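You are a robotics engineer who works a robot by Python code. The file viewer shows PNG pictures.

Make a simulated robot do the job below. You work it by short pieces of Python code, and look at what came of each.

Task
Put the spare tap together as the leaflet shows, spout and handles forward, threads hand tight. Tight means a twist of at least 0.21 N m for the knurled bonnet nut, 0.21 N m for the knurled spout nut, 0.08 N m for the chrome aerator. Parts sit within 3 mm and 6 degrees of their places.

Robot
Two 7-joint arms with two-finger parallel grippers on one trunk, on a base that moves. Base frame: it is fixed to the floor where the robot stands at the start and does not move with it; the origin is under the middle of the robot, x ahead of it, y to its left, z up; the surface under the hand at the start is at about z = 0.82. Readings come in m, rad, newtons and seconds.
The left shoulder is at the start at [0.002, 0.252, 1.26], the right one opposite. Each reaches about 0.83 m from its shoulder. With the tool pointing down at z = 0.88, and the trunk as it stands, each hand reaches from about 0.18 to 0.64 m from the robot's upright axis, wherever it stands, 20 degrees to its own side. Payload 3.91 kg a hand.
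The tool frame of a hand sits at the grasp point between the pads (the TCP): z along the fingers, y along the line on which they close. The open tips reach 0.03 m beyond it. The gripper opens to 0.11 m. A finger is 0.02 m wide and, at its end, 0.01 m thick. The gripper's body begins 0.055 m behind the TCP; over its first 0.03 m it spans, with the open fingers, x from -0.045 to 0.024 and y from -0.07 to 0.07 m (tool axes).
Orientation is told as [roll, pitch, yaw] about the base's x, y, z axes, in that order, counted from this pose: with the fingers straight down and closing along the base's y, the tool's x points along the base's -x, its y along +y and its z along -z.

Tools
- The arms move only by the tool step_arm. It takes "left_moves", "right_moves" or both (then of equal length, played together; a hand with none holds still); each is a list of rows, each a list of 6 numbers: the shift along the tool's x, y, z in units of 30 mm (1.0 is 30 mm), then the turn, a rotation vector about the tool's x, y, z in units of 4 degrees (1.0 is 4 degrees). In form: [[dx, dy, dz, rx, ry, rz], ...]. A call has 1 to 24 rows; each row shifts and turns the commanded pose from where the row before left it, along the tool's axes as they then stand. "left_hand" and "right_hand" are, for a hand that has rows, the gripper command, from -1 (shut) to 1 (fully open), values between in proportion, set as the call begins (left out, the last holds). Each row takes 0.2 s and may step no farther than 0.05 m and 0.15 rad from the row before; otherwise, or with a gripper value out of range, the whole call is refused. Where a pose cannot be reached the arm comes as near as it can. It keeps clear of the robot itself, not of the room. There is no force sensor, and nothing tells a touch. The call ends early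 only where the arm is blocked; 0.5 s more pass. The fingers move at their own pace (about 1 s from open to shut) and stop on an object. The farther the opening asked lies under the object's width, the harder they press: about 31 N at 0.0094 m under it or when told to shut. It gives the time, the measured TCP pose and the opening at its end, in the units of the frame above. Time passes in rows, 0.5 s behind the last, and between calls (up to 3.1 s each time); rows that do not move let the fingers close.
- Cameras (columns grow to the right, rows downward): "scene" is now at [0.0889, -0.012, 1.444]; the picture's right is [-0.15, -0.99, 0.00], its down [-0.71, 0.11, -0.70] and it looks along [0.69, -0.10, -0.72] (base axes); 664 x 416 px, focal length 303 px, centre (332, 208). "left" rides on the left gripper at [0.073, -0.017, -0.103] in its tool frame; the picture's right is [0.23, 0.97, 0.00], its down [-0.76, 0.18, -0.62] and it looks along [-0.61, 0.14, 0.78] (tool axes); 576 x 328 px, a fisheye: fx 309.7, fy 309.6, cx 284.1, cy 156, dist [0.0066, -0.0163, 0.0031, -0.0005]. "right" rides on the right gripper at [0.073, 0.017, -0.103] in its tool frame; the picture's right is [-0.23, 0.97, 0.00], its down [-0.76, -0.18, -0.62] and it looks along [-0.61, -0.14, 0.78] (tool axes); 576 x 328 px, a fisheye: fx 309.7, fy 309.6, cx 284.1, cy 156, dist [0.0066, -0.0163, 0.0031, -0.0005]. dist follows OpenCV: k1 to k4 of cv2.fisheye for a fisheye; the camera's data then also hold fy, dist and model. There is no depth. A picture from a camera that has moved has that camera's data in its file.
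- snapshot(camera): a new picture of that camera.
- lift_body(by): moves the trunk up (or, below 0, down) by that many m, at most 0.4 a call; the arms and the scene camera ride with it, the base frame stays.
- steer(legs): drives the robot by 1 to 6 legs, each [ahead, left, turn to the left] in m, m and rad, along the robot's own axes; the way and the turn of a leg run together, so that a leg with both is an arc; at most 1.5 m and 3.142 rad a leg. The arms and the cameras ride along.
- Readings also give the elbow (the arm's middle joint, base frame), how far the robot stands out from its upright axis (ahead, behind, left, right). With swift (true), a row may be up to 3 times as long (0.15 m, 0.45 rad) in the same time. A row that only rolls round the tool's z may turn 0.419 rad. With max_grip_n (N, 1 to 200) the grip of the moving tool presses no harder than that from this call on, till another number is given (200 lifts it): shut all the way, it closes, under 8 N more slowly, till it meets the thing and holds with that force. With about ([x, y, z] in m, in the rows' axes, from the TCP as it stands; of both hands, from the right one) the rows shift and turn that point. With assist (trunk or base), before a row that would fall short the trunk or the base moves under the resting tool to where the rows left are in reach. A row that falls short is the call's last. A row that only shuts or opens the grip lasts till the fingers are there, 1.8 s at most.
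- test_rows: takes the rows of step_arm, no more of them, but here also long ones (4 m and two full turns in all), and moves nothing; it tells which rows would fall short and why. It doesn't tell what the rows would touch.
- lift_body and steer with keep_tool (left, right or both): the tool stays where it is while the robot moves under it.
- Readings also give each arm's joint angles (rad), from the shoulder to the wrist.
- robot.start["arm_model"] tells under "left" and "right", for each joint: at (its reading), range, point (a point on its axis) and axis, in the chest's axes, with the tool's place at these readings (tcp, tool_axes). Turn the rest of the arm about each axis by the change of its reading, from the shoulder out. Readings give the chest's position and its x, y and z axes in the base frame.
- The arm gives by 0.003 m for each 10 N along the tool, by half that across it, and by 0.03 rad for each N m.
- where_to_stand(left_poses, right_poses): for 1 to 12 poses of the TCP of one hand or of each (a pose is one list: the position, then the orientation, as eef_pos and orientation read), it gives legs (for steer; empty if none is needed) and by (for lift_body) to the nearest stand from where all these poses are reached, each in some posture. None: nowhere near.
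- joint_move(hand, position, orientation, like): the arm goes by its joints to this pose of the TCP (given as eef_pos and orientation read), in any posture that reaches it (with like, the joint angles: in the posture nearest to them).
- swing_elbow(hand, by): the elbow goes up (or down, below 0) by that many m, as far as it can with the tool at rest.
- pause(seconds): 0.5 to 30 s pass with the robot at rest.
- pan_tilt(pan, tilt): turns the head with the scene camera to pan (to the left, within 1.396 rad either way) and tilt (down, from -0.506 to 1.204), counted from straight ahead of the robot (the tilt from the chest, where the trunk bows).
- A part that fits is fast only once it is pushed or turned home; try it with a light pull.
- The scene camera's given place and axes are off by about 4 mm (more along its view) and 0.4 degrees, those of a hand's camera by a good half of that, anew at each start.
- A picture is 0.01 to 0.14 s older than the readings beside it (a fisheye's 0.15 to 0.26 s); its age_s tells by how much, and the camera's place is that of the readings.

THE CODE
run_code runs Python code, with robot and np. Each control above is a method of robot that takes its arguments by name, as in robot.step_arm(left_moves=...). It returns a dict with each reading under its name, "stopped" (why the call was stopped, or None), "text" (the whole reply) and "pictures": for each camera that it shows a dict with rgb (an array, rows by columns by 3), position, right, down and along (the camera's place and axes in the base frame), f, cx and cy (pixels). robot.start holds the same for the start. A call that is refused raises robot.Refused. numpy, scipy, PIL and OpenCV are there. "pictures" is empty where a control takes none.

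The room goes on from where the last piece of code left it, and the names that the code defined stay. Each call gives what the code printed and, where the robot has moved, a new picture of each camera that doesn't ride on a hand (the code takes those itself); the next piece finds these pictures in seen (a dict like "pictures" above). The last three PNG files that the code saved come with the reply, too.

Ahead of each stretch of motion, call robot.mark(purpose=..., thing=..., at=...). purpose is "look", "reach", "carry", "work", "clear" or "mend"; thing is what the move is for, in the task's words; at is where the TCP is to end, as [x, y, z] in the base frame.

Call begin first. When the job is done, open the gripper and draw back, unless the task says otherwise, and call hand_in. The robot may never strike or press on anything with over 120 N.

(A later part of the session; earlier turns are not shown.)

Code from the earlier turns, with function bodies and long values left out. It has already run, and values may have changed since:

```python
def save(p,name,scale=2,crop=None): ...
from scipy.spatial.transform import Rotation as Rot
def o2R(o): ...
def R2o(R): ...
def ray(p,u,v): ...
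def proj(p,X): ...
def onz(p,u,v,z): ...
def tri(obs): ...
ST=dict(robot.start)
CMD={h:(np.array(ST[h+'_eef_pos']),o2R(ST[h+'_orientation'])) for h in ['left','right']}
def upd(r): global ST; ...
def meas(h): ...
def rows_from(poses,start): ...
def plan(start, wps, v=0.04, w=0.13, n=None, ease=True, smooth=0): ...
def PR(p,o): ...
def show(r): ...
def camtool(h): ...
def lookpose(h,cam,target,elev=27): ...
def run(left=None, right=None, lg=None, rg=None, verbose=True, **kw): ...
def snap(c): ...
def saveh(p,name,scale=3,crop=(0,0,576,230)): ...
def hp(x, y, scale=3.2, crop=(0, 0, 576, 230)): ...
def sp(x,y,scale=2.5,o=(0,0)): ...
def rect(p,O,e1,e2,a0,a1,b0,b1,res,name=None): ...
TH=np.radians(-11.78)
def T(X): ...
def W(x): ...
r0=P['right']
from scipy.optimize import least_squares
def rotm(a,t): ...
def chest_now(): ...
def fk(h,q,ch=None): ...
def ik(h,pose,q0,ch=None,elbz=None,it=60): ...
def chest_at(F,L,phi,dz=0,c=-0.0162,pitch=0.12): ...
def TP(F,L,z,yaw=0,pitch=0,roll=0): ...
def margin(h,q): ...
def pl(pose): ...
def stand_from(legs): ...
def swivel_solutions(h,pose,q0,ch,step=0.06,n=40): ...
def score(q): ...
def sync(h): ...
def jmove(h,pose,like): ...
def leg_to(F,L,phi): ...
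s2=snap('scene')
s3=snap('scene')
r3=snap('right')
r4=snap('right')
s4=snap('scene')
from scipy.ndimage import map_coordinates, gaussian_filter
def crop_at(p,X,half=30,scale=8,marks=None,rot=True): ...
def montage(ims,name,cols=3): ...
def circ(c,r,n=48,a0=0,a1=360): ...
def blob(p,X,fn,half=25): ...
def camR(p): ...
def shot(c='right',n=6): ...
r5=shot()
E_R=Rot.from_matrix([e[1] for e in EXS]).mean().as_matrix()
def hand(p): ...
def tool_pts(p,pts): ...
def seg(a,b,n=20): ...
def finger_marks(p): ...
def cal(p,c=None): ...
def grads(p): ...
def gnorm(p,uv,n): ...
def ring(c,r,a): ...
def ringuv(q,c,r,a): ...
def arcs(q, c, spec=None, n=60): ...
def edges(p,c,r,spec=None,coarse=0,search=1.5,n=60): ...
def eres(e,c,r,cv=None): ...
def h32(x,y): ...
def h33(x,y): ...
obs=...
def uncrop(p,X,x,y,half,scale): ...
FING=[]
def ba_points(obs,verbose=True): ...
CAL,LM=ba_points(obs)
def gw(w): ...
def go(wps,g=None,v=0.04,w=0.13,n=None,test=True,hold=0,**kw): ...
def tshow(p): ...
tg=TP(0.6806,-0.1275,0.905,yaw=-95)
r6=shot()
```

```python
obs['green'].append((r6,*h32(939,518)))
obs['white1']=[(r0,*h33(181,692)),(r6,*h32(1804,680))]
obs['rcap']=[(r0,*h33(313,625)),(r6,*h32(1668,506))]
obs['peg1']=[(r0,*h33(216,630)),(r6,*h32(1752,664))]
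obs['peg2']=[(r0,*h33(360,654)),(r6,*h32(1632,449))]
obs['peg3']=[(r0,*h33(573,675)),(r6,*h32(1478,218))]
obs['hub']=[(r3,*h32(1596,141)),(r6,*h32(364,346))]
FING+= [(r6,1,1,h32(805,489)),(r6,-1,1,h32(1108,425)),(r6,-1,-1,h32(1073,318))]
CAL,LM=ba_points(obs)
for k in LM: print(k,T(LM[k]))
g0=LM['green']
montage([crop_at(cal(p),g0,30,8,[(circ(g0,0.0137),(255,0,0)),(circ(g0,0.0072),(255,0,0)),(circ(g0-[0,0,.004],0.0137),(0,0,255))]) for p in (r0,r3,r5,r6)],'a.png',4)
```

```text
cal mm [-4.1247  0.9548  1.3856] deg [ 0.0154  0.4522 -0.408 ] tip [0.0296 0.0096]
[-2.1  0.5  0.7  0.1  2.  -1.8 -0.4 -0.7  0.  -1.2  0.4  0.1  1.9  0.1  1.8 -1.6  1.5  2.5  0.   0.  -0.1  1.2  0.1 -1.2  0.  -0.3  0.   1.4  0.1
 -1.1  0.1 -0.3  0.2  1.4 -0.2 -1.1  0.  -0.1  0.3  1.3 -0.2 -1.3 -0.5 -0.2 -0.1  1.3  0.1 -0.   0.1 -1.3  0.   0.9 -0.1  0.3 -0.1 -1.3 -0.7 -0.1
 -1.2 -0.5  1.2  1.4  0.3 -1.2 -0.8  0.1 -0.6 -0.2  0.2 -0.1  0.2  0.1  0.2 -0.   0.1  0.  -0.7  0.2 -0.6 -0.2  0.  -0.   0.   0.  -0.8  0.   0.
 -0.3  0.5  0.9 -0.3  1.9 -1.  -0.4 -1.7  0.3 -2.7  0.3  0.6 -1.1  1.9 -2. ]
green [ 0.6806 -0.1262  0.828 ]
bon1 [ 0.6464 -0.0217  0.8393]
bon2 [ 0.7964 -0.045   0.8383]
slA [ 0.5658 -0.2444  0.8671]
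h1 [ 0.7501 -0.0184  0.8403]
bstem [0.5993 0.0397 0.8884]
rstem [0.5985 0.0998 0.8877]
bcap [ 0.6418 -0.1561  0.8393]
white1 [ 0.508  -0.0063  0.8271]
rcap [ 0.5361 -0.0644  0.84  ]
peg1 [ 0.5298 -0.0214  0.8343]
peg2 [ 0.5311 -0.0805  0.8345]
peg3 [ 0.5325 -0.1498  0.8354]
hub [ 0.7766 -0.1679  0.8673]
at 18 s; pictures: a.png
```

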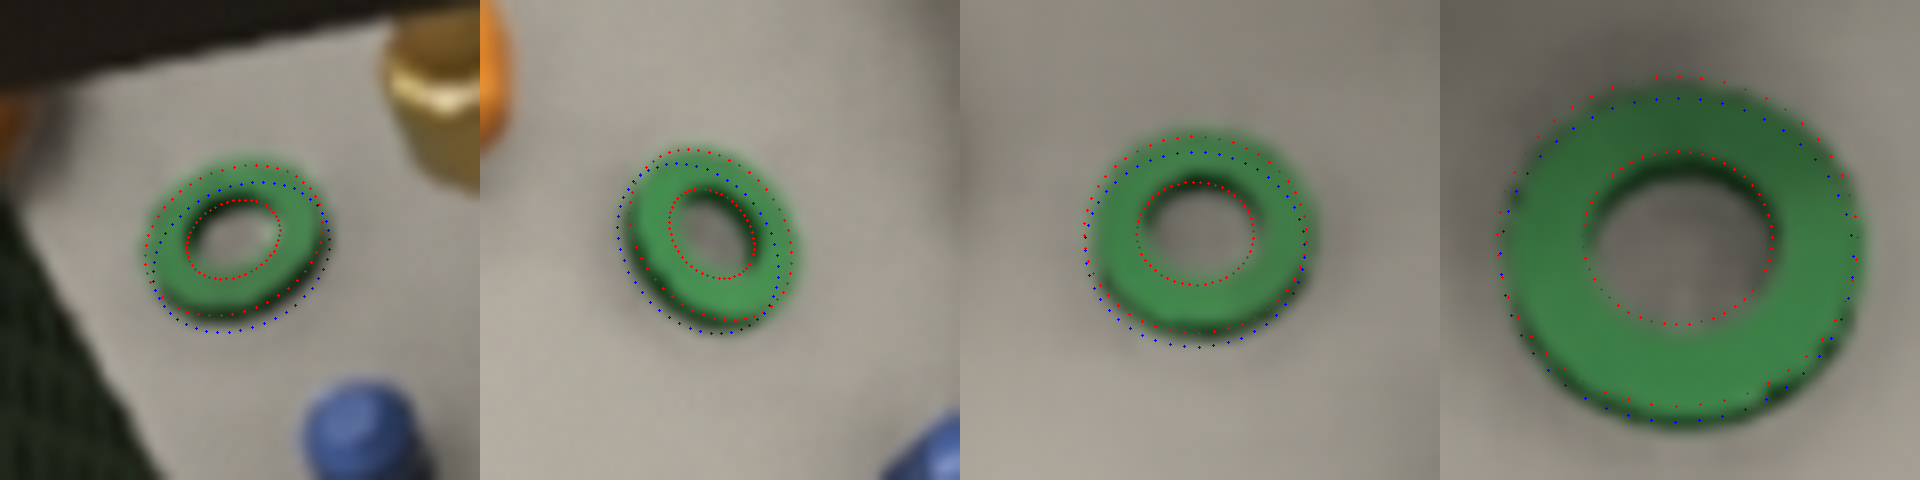

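```python
def here(p): CMD['right']=hand(p)
def slow_to(wps,last,vf=0.006,v=0.035,w=0.13):
    # through wps at pace, then straight to last, slowing down
    ps=plan(CMD['right'],wps,v,w) if wps else []
    return ps+plan(ps[-1] if ps else CMD['right'],[last],vf,w,ease=False)
def play(ps,g=None,test=True,**kw):
    if test:
        t=robot.test_rows(right_moves=rows_from(ps[:24],CMD['right']))['text']
        if 'every row' not in t: print('TEST:',t); raise RuntimeError('not in reach')
    r=run(right=ps,rg=None if g is None else gw(g),verbose=False,**kw)
    p,R=meas('right'); print('t',r['t'],'T',T(p),'w',r['right_width'],'q',np.round(r['right_joint angles'],2),'elbT',np.round(T(r['right_elbow']),3))
    return r
here(r6)
play(slow_to([TP(0.6805,-0.126,0.864,yaw=-95)],TP(0.6805,-0.126,0.8545,yaw=-95),v=0.02))
r7=shot(); tshow(r7); saveh(r7,'a.png',3.2)
```

```text
t 19.5 T [ 0.6798 -0.1279  0.8574] w 0.0444 q [ 0.57  0.93 -0.28  1.05  0.95 -1.49  1.85] elbT [ 0.374 -0.163  1.088]
hand T [ 0.6821 -0.1262  0.857 ] rpy [  0.54  -0.13 -94.93] vs cmd mm [ 1.6 -0.2  2.5] deg [-0.18 -0.53  0.07]
at 20 s; pictures: scene, a.png
```

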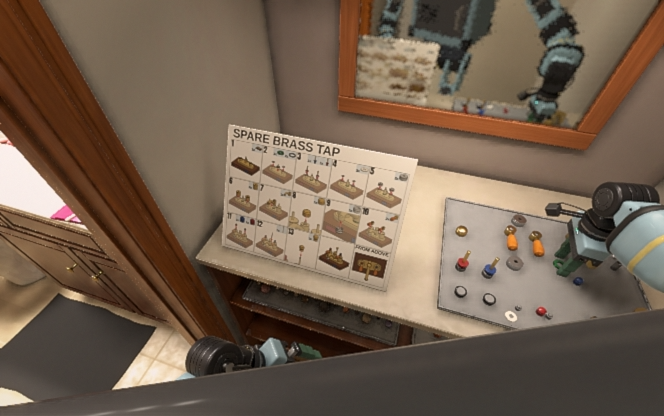

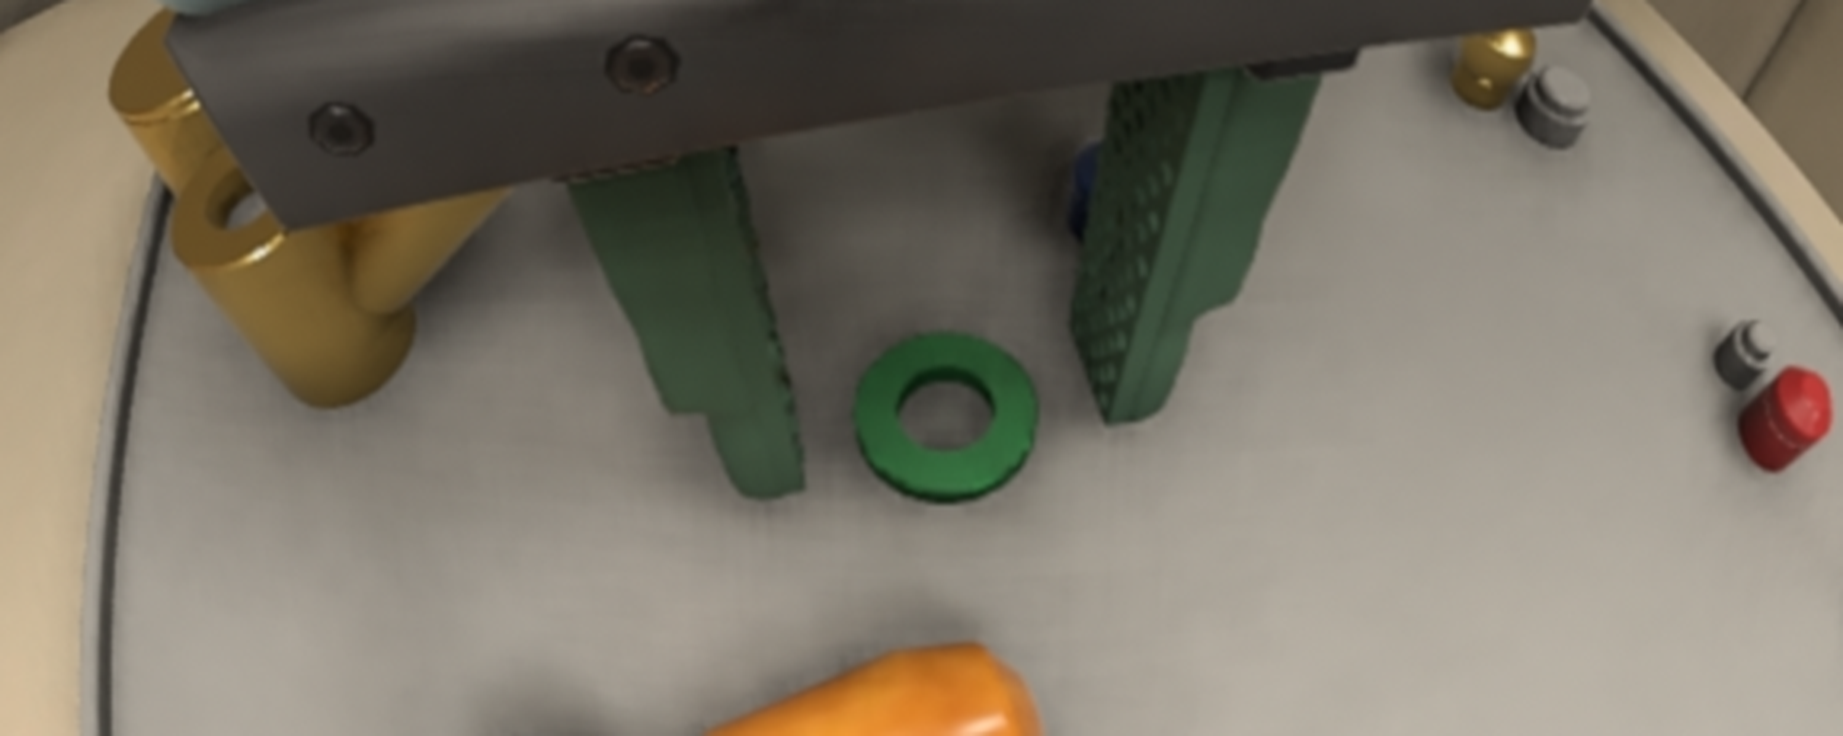

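```python
def intool(p,X):
    t,R=hand(p); return (np.asarray(X)-t)@R
def fit_ring(views,c,r,spec=None,fixr=False,fixz=False,coarse=4,verbose=True,name=None):
    c=np.array(c,float); c0=c.copy(); r0_=r
    for it in range(3):
        E=[edges(p,c,r,spec,coarse if it==0 else 0,search=2 if it==0 else 1.5) for p in views]
        def res(x):
            return np.r_[np.concatenate([eres(e,x[:3],x[3]) for e in E]),(x[3]-r0_)/(1e-6 if fixr else 0.003),(x[2]-c0[2])/(1e-6 if fixz else 0.02)]
        so=least_squares(res,np.r_[c,r],x_scale=0.001,loss='soft_l1',f_scale=0.3); c=so.x[:3]; r=so.x[3]
    if verbose: print('ring T',T(c),'r',round(r,5),'rms',[(round(float(np.sqrt(np.mean(eres(e,c,r)**2))),2),len(e['a'])) for e in E])
    return c,r
far=[(70,290)]
c,rg=fit_ring([r0,r3,r4,r5,r6,r7],g0,0.0137,far)
for p in (r5,r6,r7):
    c1,_=fit_ring([p],c,rg,far,fixr=True); print('  tool',intool(p,c1))
    c1,_=fit_ring([p],c,0.0138,far,fixz=True); print('  tool',intool(p,c1))
montage([crop_at(cal(p),c,36,8,[(circ(c,rg),(255,0,0)),(circ(c,0.0072),(255,0,0)),(circ(c-[0,0,.003],rg),(0,0,255))]) for p in (r5,r6,r7)],'a.png',4)
for p in (r5,r6,r7): print(T(hand(p)[0]),T(p['tcp_read'][0]),T(fk('right',p['q'])[0]))
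```

```text
ring T [ 0.6808 -0.1271  0.8281] r 0.01375 rms [(0.65, 33), (0.23, 36), (0.65, 36), (0.38, 37), (1.23, 11), (1.46, 8)]
ring T [ 0.6786 -0.1268  0.8325] r 0.01375 rms [(0.18, 37)]
  tool [-0.0665 -0.0173  0.1664]
ring T [ 0.6809 -0.1274  0.8281] r 0.01399 rms [(0.18, 37)]
  tool [-0.0687 -0.0179  0.1709]
ring T [ 0.6807 -0.1245  0.8303] r 0.01375 rms [(0.18, 37)]
  tool [0.0008 0.001  0.0737]
ring T [ 0.6804 -0.1253  0.8281] r 0.01392 rms [(0.18, 37)]
  tool [-0.      0.0008  0.0759]
ring T [ 0.6831 -0.1241  0.8292] r 0.01375 rms [(0.22, 37)]
  tool [0.0022 0.0006 0.0278]
ring T [ 0.683  -0.1246  0.8281] r 0.01386 rms [(0.22, 37)]
  tool [0.0017 0.0005 0.0289]
[ 0.6119 -0.1096  0.9989] [ 0.6121 -0.108   0.9997] [ 0.6129 -0.1082  1.0003]
[ 0.6797 -0.1254  0.904 ] [ 0.6799 -0.1264  0.9055] [ 0.681  -0.1263  0.9053]
[ 0.6821 -0.1262  0.857 ] [ 0.6798 -0.1279  0.8574] [ 0.6822 -0.1271  0.8578]
at 20 s; pictures: a.png
```

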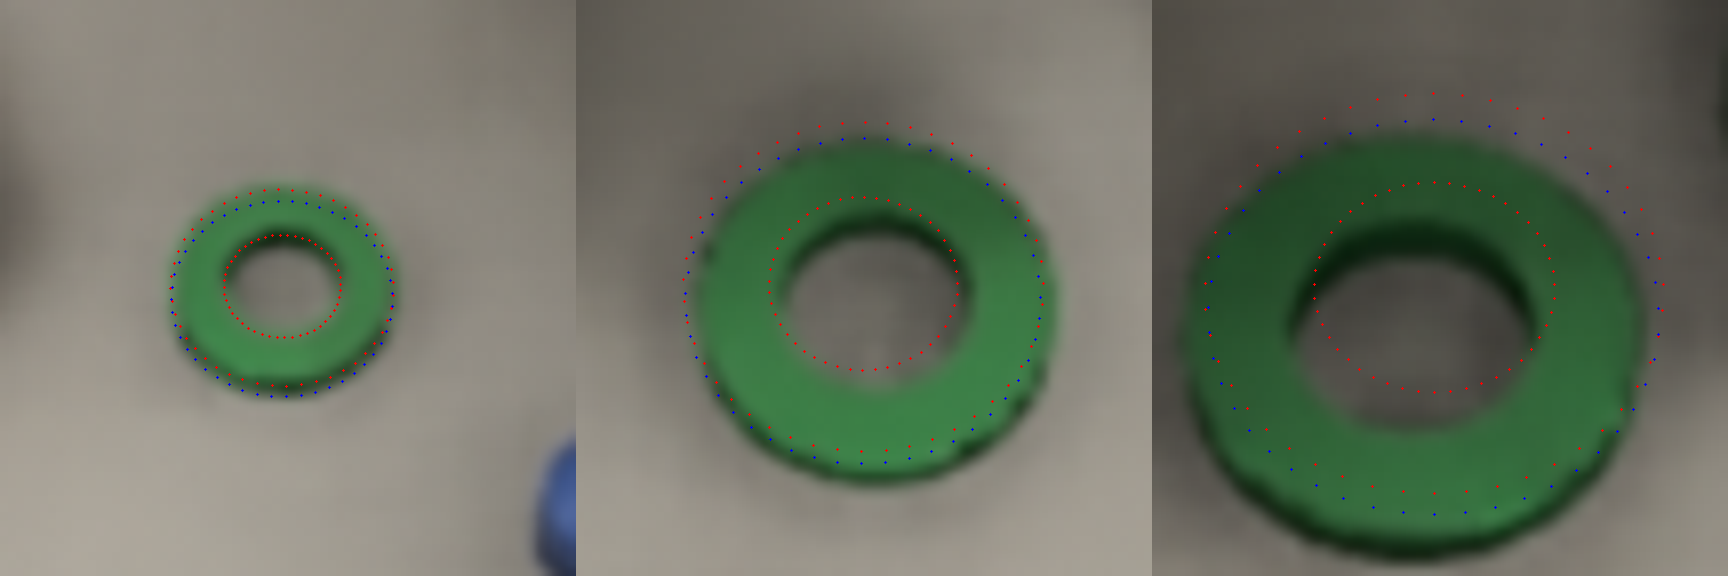

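```python
LOG=[]
def rel(d,rv=(0,0,0),base=None):
    p,R=base or CMD['right']; return p+R@np.asarray(d,float),R@Rot.from_rotvec(np.radians(rv)).as_matrix()
def shut(force,w=0.0,rows=1):
    return play([CMD['right']]*rows,g=w,test=False,max_grip_n=force)
robot.mark(purpose='reach',thing='green washer',at=[float(x) for x in W([0.6805,-0.125,0.8545])])
play([rel([0.0015,0.0005,0.0015]),rel([0.0018,0.0005,0.0028])],test=False)
r8=shot(); tshow(r8)
c1,_=fit_ring([r8],c,0.0138,far,fixr=True,coarse=8); print('  tool',intool(r8,c1))
```

```text
t 20.2 T [ 0.6801 -0.1277  0.8573] w 0.0447 q [ 0.58  0.92 -0.29  1.03  0.94 -1.49  1.85] elbT [ 0.379 -0.16   1.09 ]
hand T [ 0.6815 -0.1273  0.8566] rpy [  0.2   -0.35 -94.88] vs cmd mm [ 0.3 -3.1  4.9] deg [-0.36 -0.17  0.12]
ring T [ 0.6821 -0.1258  0.8301] r 0.0138 rms [(0.21, 37)]
  tool [0.0017 0.0004 0.0265]
at 20 s; pictures: scene
```

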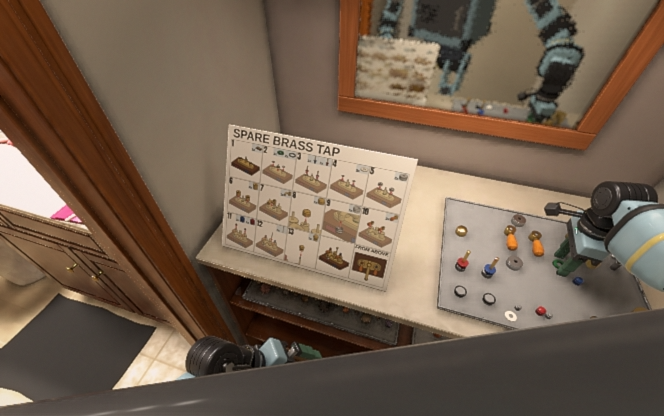

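```python
play([rel([0,0,-0.0028])]*5,g=0.0,test=False,max_grip_n=15)
r9=shot(); tshow(r9)
c1,_=fit_ring([r9],c1,0.0138,far,fixr=True,coarse=8); print('  tool',intool(r9,c1)); saveh(r9,'a.png',3.2)
```

```text
t 21.3 T [ 0.6805 -0.1258  0.8577] w 0.0268 q [ 0.58  0.92 -0.28  1.04  0.95 -1.49  1.85] elbT [ 0.375 -0.16   1.089]
hand T [ 0.6816 -0.1242  0.8567] rpy [  0.37   0.05 -94.95] vs cmd mm [0.5 0.1 2.2] deg [ 0.01 -0.38  0.05]
ring T [ 0.681  -0.1287  0.8252] r 0.0138 rms [(0.31, 34)]
  tool [-0.0046 -0.0004  0.0315]
at 21 s; pictures: scene, a.png
```

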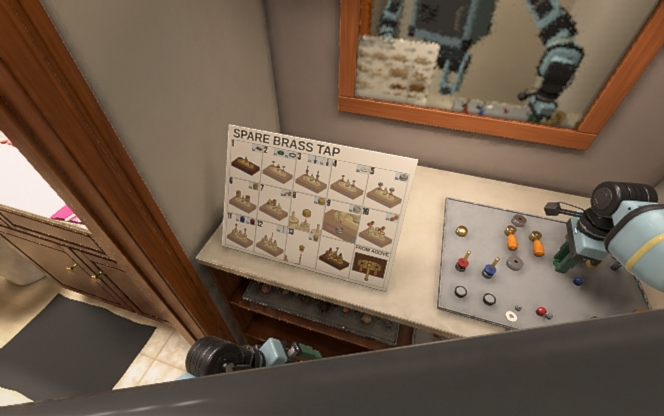

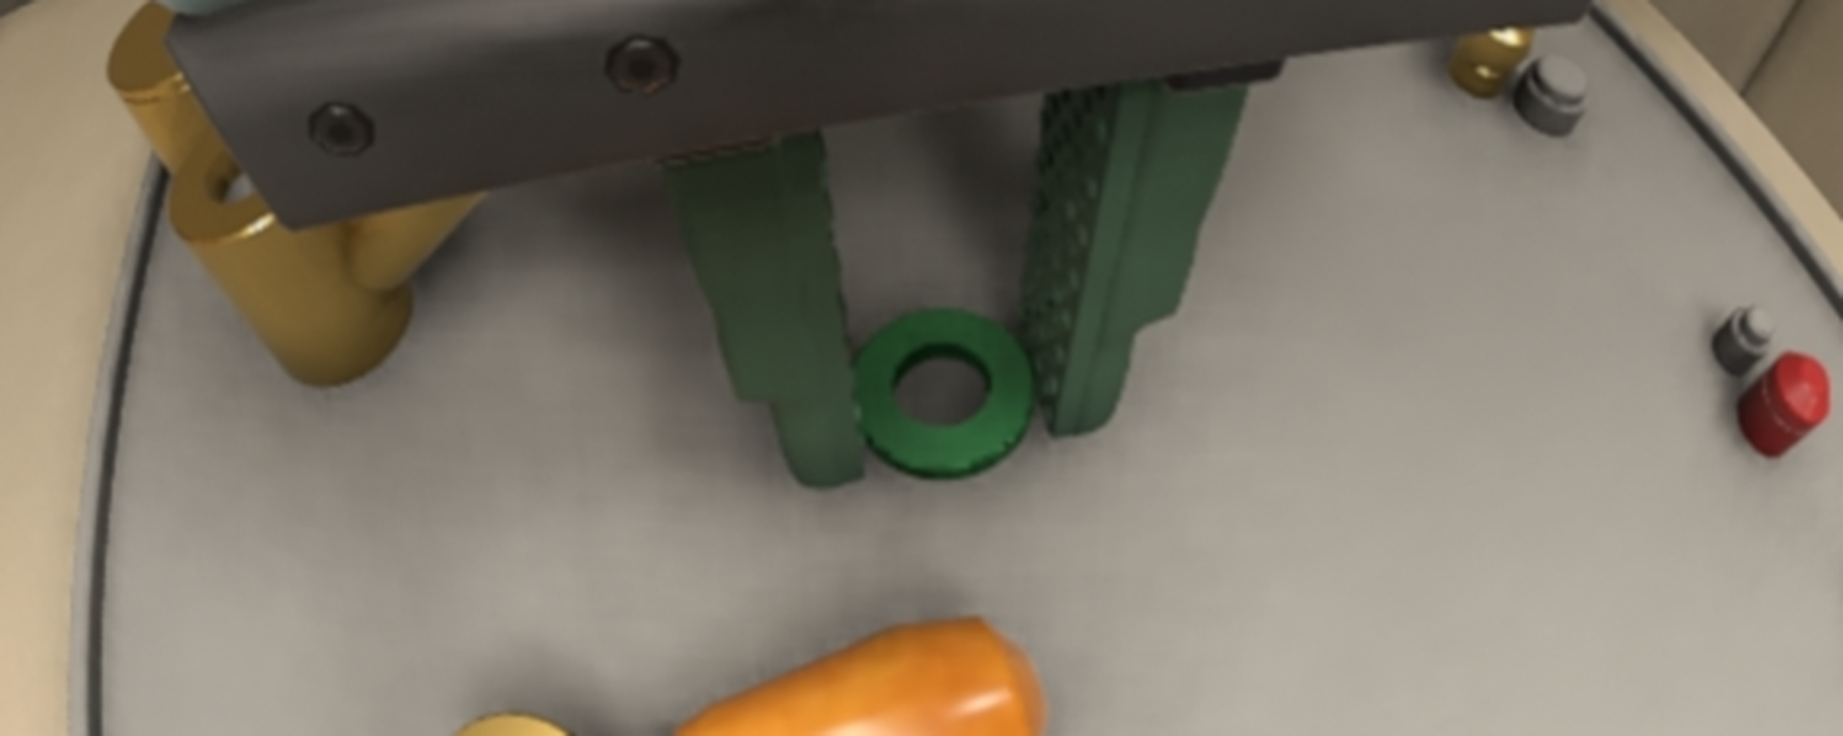

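```python
robot.mark(purpose='carry',thing='green washer',at=[float(x) for x in W([0.82,0.22,0.96])])
go([TP(0.6805,-0.125,0.895,yaw=-95),TP(0.66,-0.118,0.935,yaw=-70),TP(0.625,-0.115,0.96,yaw=-10)])
r10=shot(); tshow(r10); saveh(r10,'a.png',3.2)
print(ST['right_width'])
```

```text
t 24.5 T [ 0.6249 -0.1165  0.9624] w 0.0268 q [ 0.34  1.29 -0.25  1.55  1.29 -1.54  0.68] elbT [ 0.34  -0.24   1.168]
hand T [ 0.6245 -0.1169  0.9612] rpy [ 0.02 -0.29 -9.95] vs cmd mm [-0.5 -1.9  1.2] deg [-0.03 -0.29  0.05]
0.0268
at 24 s; pictures: scene, a.png
```

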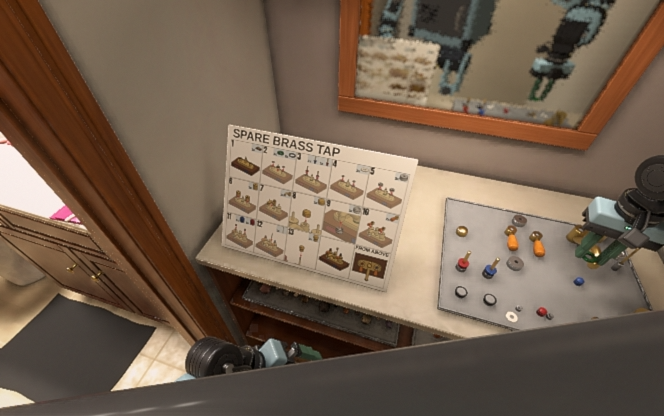

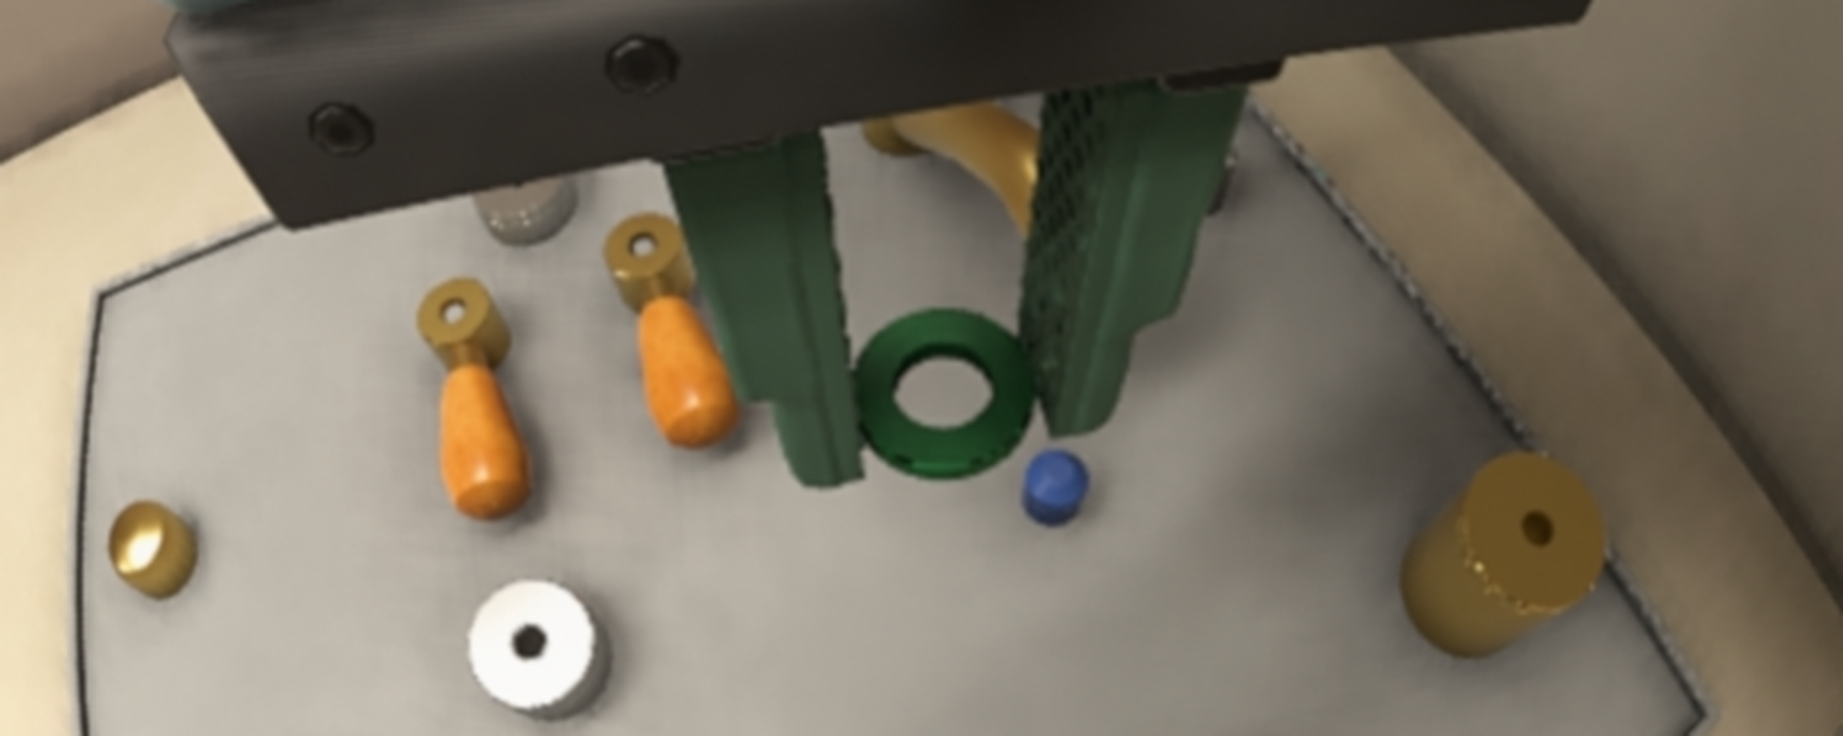

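```python
leg,_=leg_to(0.138,0.268,54); print(leg)
r=upd(robot.steer(legs=[leg])); print(r['text'])
x,y,h=ST['robot x, y, heading']; print(T([x,y,0]),np.degrees(h-TH),T(meas('right')[0]),T(ST['right_elbow']))
robot.mark(purpose='look',thing='parts on the mat',at=[float(x) for x in meas('right')[0]])
upd(robot.pan_tilt(pan=-1.1,tilt=0.8))
r11=shot(); saveh(r11,'a.png',3.2); sync('left'); print(T(hand(r11)[0]),np.degrees(R2o(hand(r11)[1])))
```

```text
[0.09013445893140709, -0.04350718052206723, 0.48587801019200594]
t: 26.4
left_eef_pos: [0.364, 0.457, 0.7532]
left_orientation: [-0.602, 0.217, 1.101]
left_width: 0.1098
left_joint angles: [0.089, 0.267, -0.583, 1.752, -2.407, 1.21, -2.217]
left_elbow: [-0.0169, 0.4867, 0.9355]
right_eef_pos: [0.8512, 0.0591, 0.9628]
right_orientation: [0.001, -0.009, 0.123]
right_width: 0.0268
right_joint angles: [0.339, 1.286, -0.248, 1.553, 1.29, -1.539, 0.684]
right_elbow: [0.617, -0.1443, 1.1675]
trunk travel left (down, up): [-0.514, 0.0]
robot x, y, heading: [0.1913, 0.2389, 0.755]
stands out: [0.413, 0.28, 0.396, 0.65]
chest position: [0.1765, 0.2251, 1.2622]
chest axes: [[0.7245, 0.6788, -0.1196], [-0.6838, 0.7297, -0.0007], [0.0868, 0.0823, 0.9928]]
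head pan, tilt: [-0.147, 0.799]
[0.1385 0.2729 0.    ] 55.03831353237715 [0.8212 0.2316 0.9628] [ 0.6335 -0.0153  1.1675]
[0.8227 0.2322 0.9618] [ 0.0036 -0.3556  6.9282]
at 28 s; pictures: scene, a.png
```

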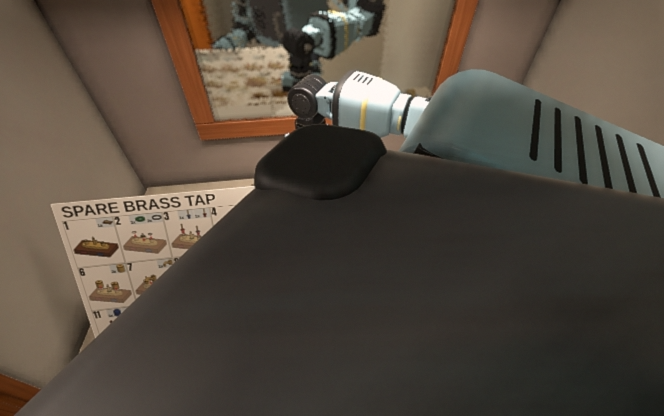

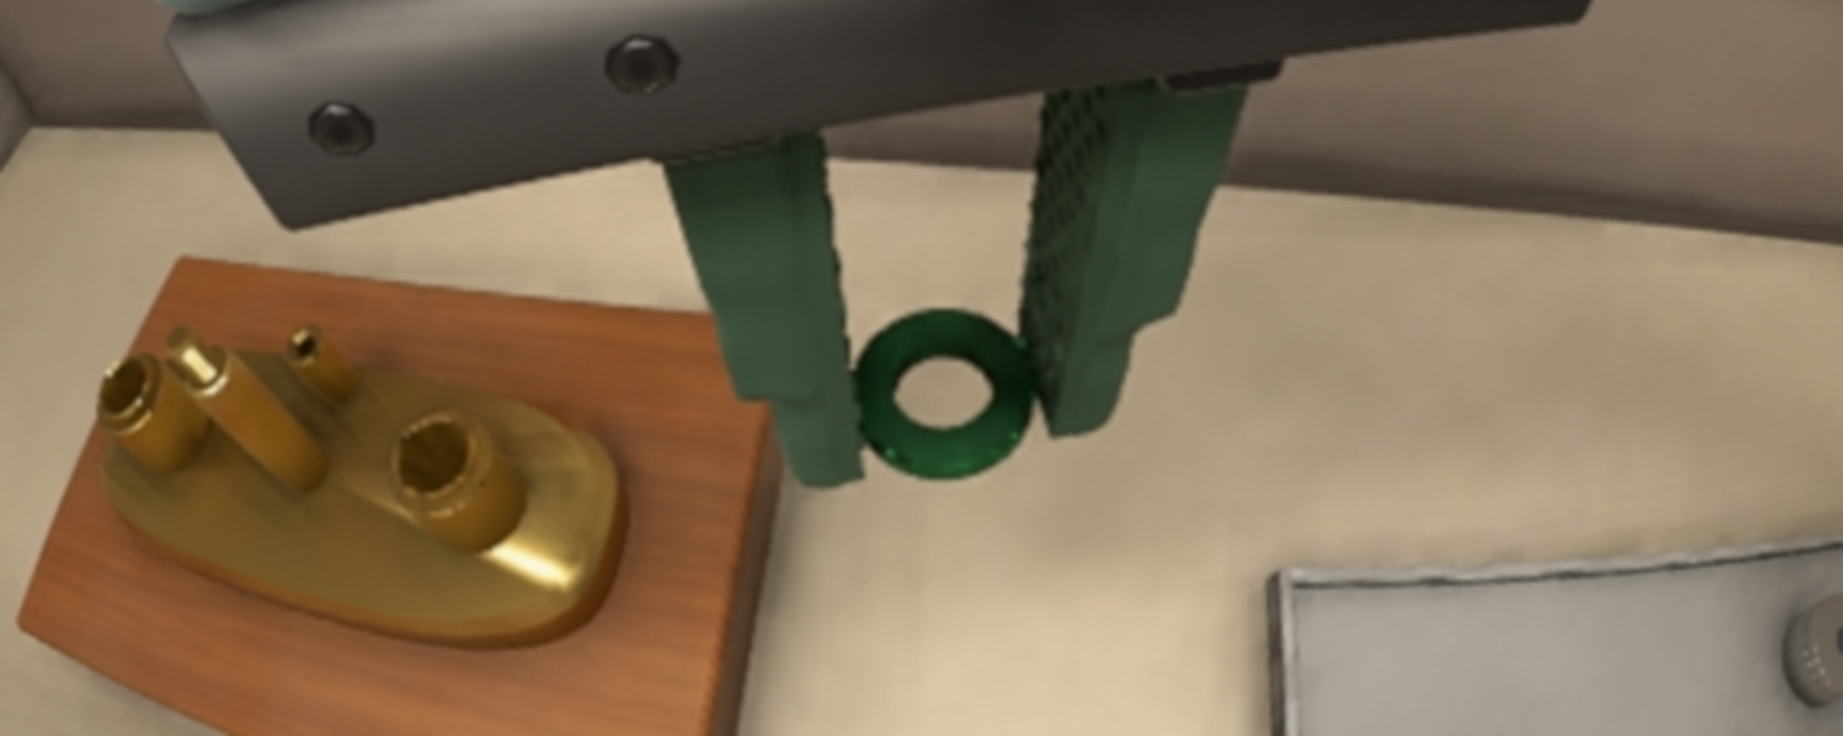

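```python
q=cal(r11)
def avgpose(p):
    a=hand(p); b=p['tcp_read']; c=fk('right',p['q'])
    return (a[0]+b[0]+c[0])/3, Rot.from_matrix([a[1],b[1]]).mean().as_matrix()
print('boardBR',T(tri([(q,*h32(790,322)),(s2,*sp(660,384))])[0]))
print('valveR',tri([(q,*h32(436,455)),(s2,*sp(594,384))]))
for z in (0.84,0.85,0.86):
    print(z,[T(onz(q,*h32(*xy),z)) for xy in [(183,257),(19,623),(705,730),(770,420)]])
for z in (0.86,0.87,0.88):
    print(z,'bases',[T(onz(q,*h32(*xy),z)) for xy in [(172,440),(303,465),(475,503),(338,385)]])
for z in (0.88,0.89,0.9,0.91,0.92):
    print(z,'tops',[T(onz(q,*h32(*xy),z)) for xy in [(126,385),(183,340),(436,455),(304,342)]])
```

```text
boardBR [0.8705 0.2707 0.8758]
valveR (array([0.8595, 0.1533, 0.9147]), [array([5.3, 2.2]), array([1.1, 0.5])])
0.84 [array([0.8899, 0.5055, 0.84  ]), array([0.748 , 0.5061, 0.84  ]), array([0.7826, 0.2808, 0.84  ]), array([0.8631, 0.2801, 0.84  ])]
0.85 [array([0.8837, 0.493 , 0.85  ]), array([0.7481, 0.4936, 0.85  ]), array([0.7812, 0.2784, 0.85  ]), array([0.8581, 0.2777, 0.85  ])]
0.86 [array([0.8775, 0.4805, 0.86  ]), array([0.7483, 0.4811, 0.86  ]), array([0.7798, 0.276 , 0.86  ]), array([0.8531, 0.2753, 0.86  ])]
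0.86 bases [array([0.8172, 0.4455, 0.86  ]), array([0.8204, 0.3949, 0.86  ]), array([0.8207, 0.3415, 0.86  ]), array([0.8447, 0.3943, 0.86  ])]
0.87 bases [array([0.814 , 0.4347, 0.87  ]), array([0.817 , 0.3867, 0.87  ]), array([0.8173, 0.3358, 0.87  ]), array([0.8401, 0.386 , 0.87  ])]
0.88 bases [array([0.8107, 0.4239, 0.88  ]), array([0.8136, 0.3784, 0.88  ]), array([0.8139, 0.3302, 0.88  ]), array([0.8355, 0.3778, 0.88  ])]
0.88 tops [array([0.8219, 0.4515, 0.88  ]), array([0.839 , 0.4374, 0.88  ]), array([0.823 , 0.3436, 0.88  ]), array([0.8453, 0.3942, 0.88  ])]
0.89 tops [array([0.8181, 0.4392, 0.89  ]), array([0.8342, 0.4258, 0.89  ]), array([0.8191, 0.3373, 0.89  ]), array([0.8402, 0.385 , 0.89  ])]
0.9 tops [array([0.8142, 0.4269, 0.9   ]), array([0.8294, 0.4143, 0.9   ]), array([0.8152, 0.3309, 0.9   ]), array([0.835 , 0.3759, 0.9   ])]
0.91 tops [array([0.8103, 0.4146, 0.91  ]), array([0.8246, 0.4028, 0.91  ]), array([0.8112, 0.3245, 0.91  ]), array([0.8299, 0.3667, 0.91  ])]
0.92 tops [array([0.8064, 0.4023, 0.92  ]), array([0.8198, 0.3913, 0.92  ]), array([0.8073, 0.3181, 0.92  ]), array([0.8247, 0.3576, 0.92  ])]
at 28 s; pictures: none, as the robot has not moved
```

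```python
CMD['right']=avgpose(r11)
robot.mark(purpose='carry',thing='green washer',at=[float(x) for x in W([0.82,0.394,0.893])])
go([TP(0.822,0.31,0.985,yaw=12),TP(0.82,0.393,0.985,yaw=5)])
r12=shot(); tshow(r12); saveh(r12,'a.png',3.2)
```

```text
t 30.4 T [0.8203 0.3925 0.9863] w 0.0268 q [ 0.93  0.84 -0.49  1.28  0.96 -1.82  0.96] elbT [0.648 0.142 1.118]
hand T [0.8191 0.3934 0.9843] rpy [-0.03  0.11  5.2 ] vs cmd mm [-0.9  0.4 -0.7] deg [-0.04  0.1   0.2 ]
at 30 s; pictures: scene, a.png
```

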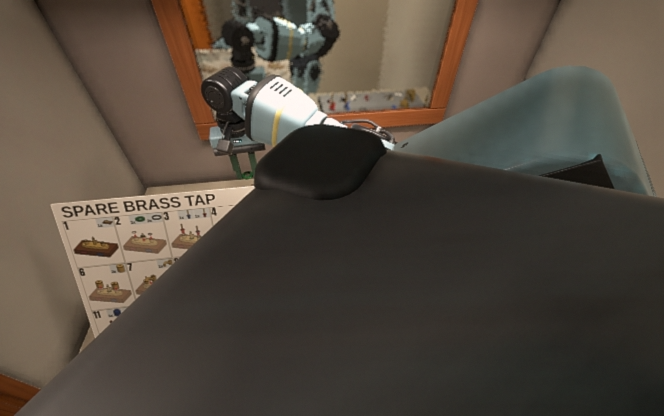

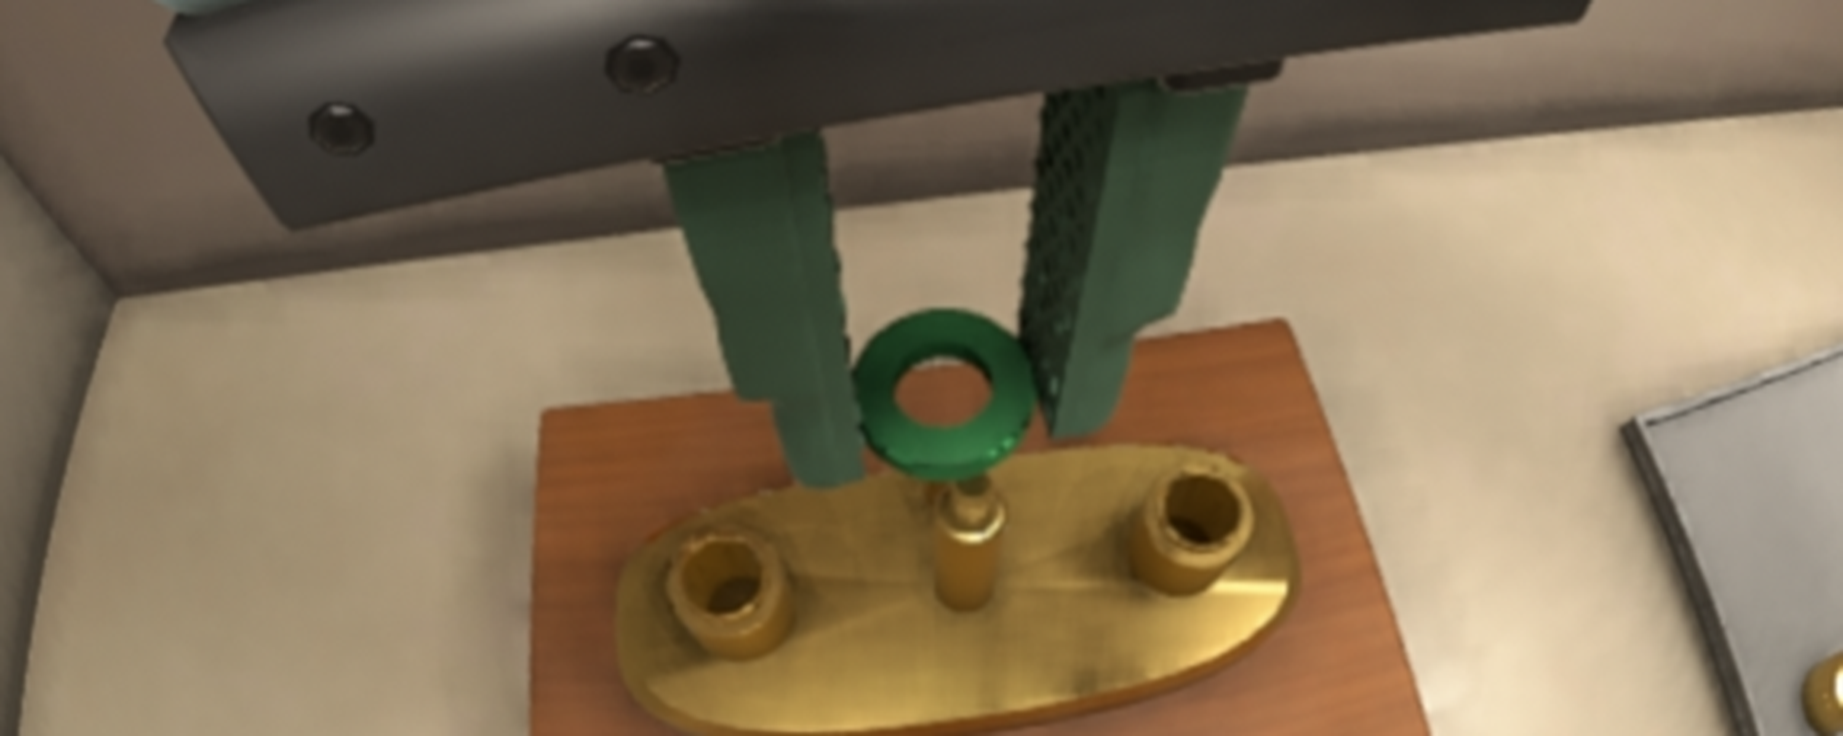

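```python
a,b=cal(r11),cal(r12)
F={}
for k,(x1,x2) in dict(vL=((126,383),(718,570)),vR=((436,452),(1203,505)),stud=((181,338),(974,484)),shoulder=((203,372),(971,513)),boardBL=((183,257),(542,410)),postbase=((303,467),(964,588)),tabBL=((32,125),(118,296))).items():
    X,e=tri([(a,*h32(*x1)),(b,*h32(*x2))]); F[k]=X; print(k,T(X),e)
montage([crop_at(q,F[k],32,9) for q in (a,b) for k in ('vL','shoulder','vR')],'a.png',3)
```

```text
vL [0.8191 0.44   0.8898] [array([-0.1,  0.4]), array([-0. , -0.5])]
vR [0.8195 0.3367 0.8913] [array([-0.1,  0.3]), array([-0. , -0.3])]
stud [0.8185 0.388  0.9236] [array([-0. ,  0.1]), array([-0. , -0.1])]
shoulder [0.817  0.3884 0.913 ] [array([-0.1,  0.4]), array([-0. , -0.4])]
boardBL [0.8866 0.4986 0.8456] [array([-0. ,  0.1]), array([-0. , -0.2])]
postbase [0.8171 0.3883 0.8677] [array([ 0. , -0.2]), array([0. , 0.2])]
tabBL [0.9739 0.7304 0.8114] [array([ 0., -0.]), array([0., 0.])]
at 30 s; pictures: a.png
```

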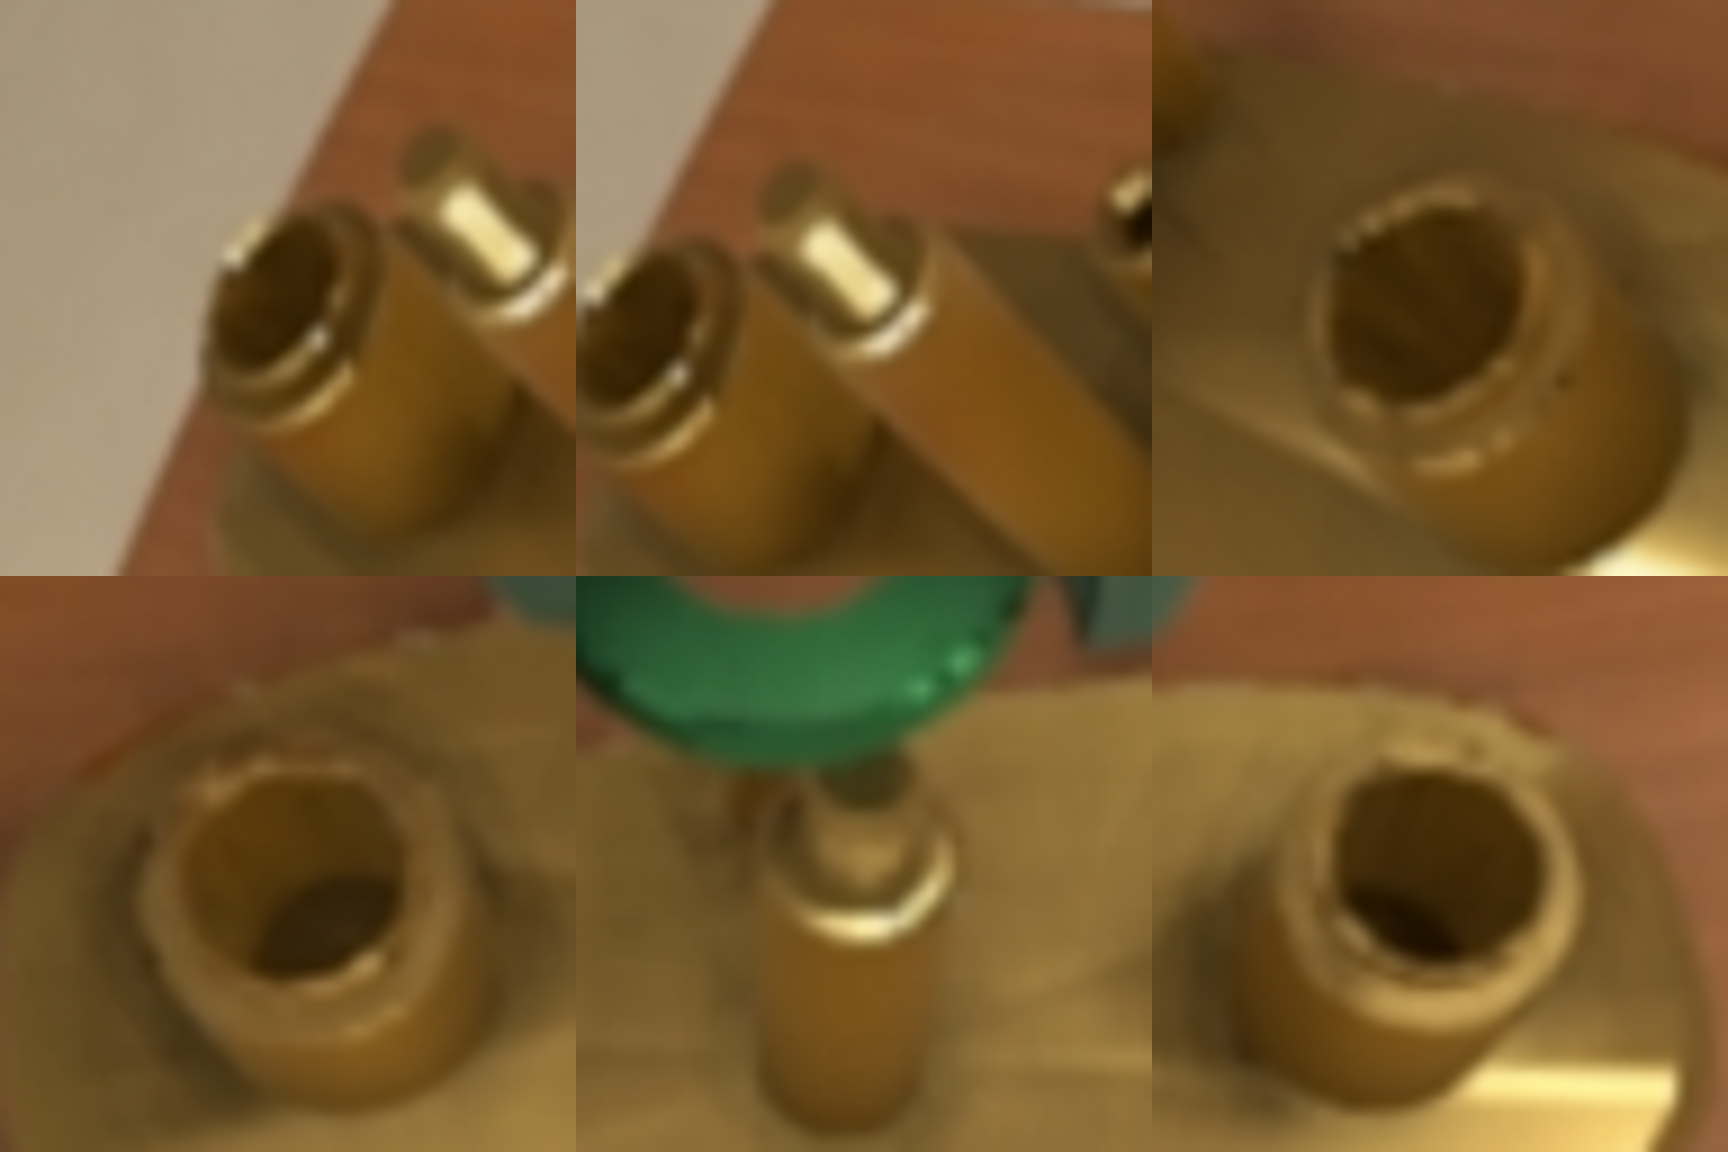

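```python
vL,rb=fit_ring([r11,r12],F['vL'],0.0083,coarse=2)
vR,rb2=fit_ring([r11,r12],F['vR'],0.0083,coarse=2)
print(np.linalg.norm(vL-vR),T((vL+vR)/2))
def held(p,ct,r,spec=None,fixr=False,fixz=True,coarse=4):
    c,r=fit_ring([p],tool_pts(p,ct),r,spec,fixr=fixr,fixz=fixz,coarse=coarse,verbose=False); x=intool(p,c); print('held',x,'r',round(r,5)); return x,r
for p in (r10,r11,r12):
    held(p,[-0.001,0,0.0265],0.0138,[(120,240),(70,85),(275,290)]); held(p,[-0.001,0,0.0265],0.0072,[(-70,70)]); held(p,[-0.001,0,0.0297],0.0072,[(110,250)]); held(p,[-0.001,0,0.0297],0.0138,[(-60,60)]); print()
hw=np.array([-0.001,0,0.0265])
montage([crop_at(cal(p),c,24,12,[(circ(c,rb),(255,0,0))]) for p in (r11,r12) for c in (vL,vR)]+[crop_at(cal(r11),tool_pts(r11,hw),36,8,[(circ(tool_pts(r11,hw+[0,0,dz]),rr),(255,0,0)) for dz in (0,0.0032) for rr in (0.0072,0.0138)])],'a.png',3)
```

```text
ring T [0.8172 0.4389 0.8913] r 0.00812 rms [(0.42, 55), (0.37, 60)]
ring T [0.8184 0.3369 0.8915] r 0.0082 rms [(0.49, 60), (0.42, 55)]
0.1019687027998466 [0.8178 0.3879 0.8914]
held [-0.0015  0.      0.0265] r 0.01347
held [-0.0017  0.0003  0.0265] r 0.00753
held [-0.0006  0.0002  0.0297] r 0.00742
held [-0.0008  0.0004  0.0297] r 0.01347

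held [-0.0016 -0.      0.0265] r 0.01324
held [-0.0017  0.0003  0.0265] r 0.00757
held [-0.0005  0.0002  0.0297] r 0.00751
held [-0.0009  0.0004  0.0297] r 0.01351

held [-0.0014 -0.0001  0.0265] r 0.01344
held [-0.0018  0.0003  0.0265] r 0.00756
held [-0.0009  0.0002  0.0297] r 0.00714
held [-0.0005  0.0005  0.0297] r 0.01322
at 30 s; pictures: a.png
```

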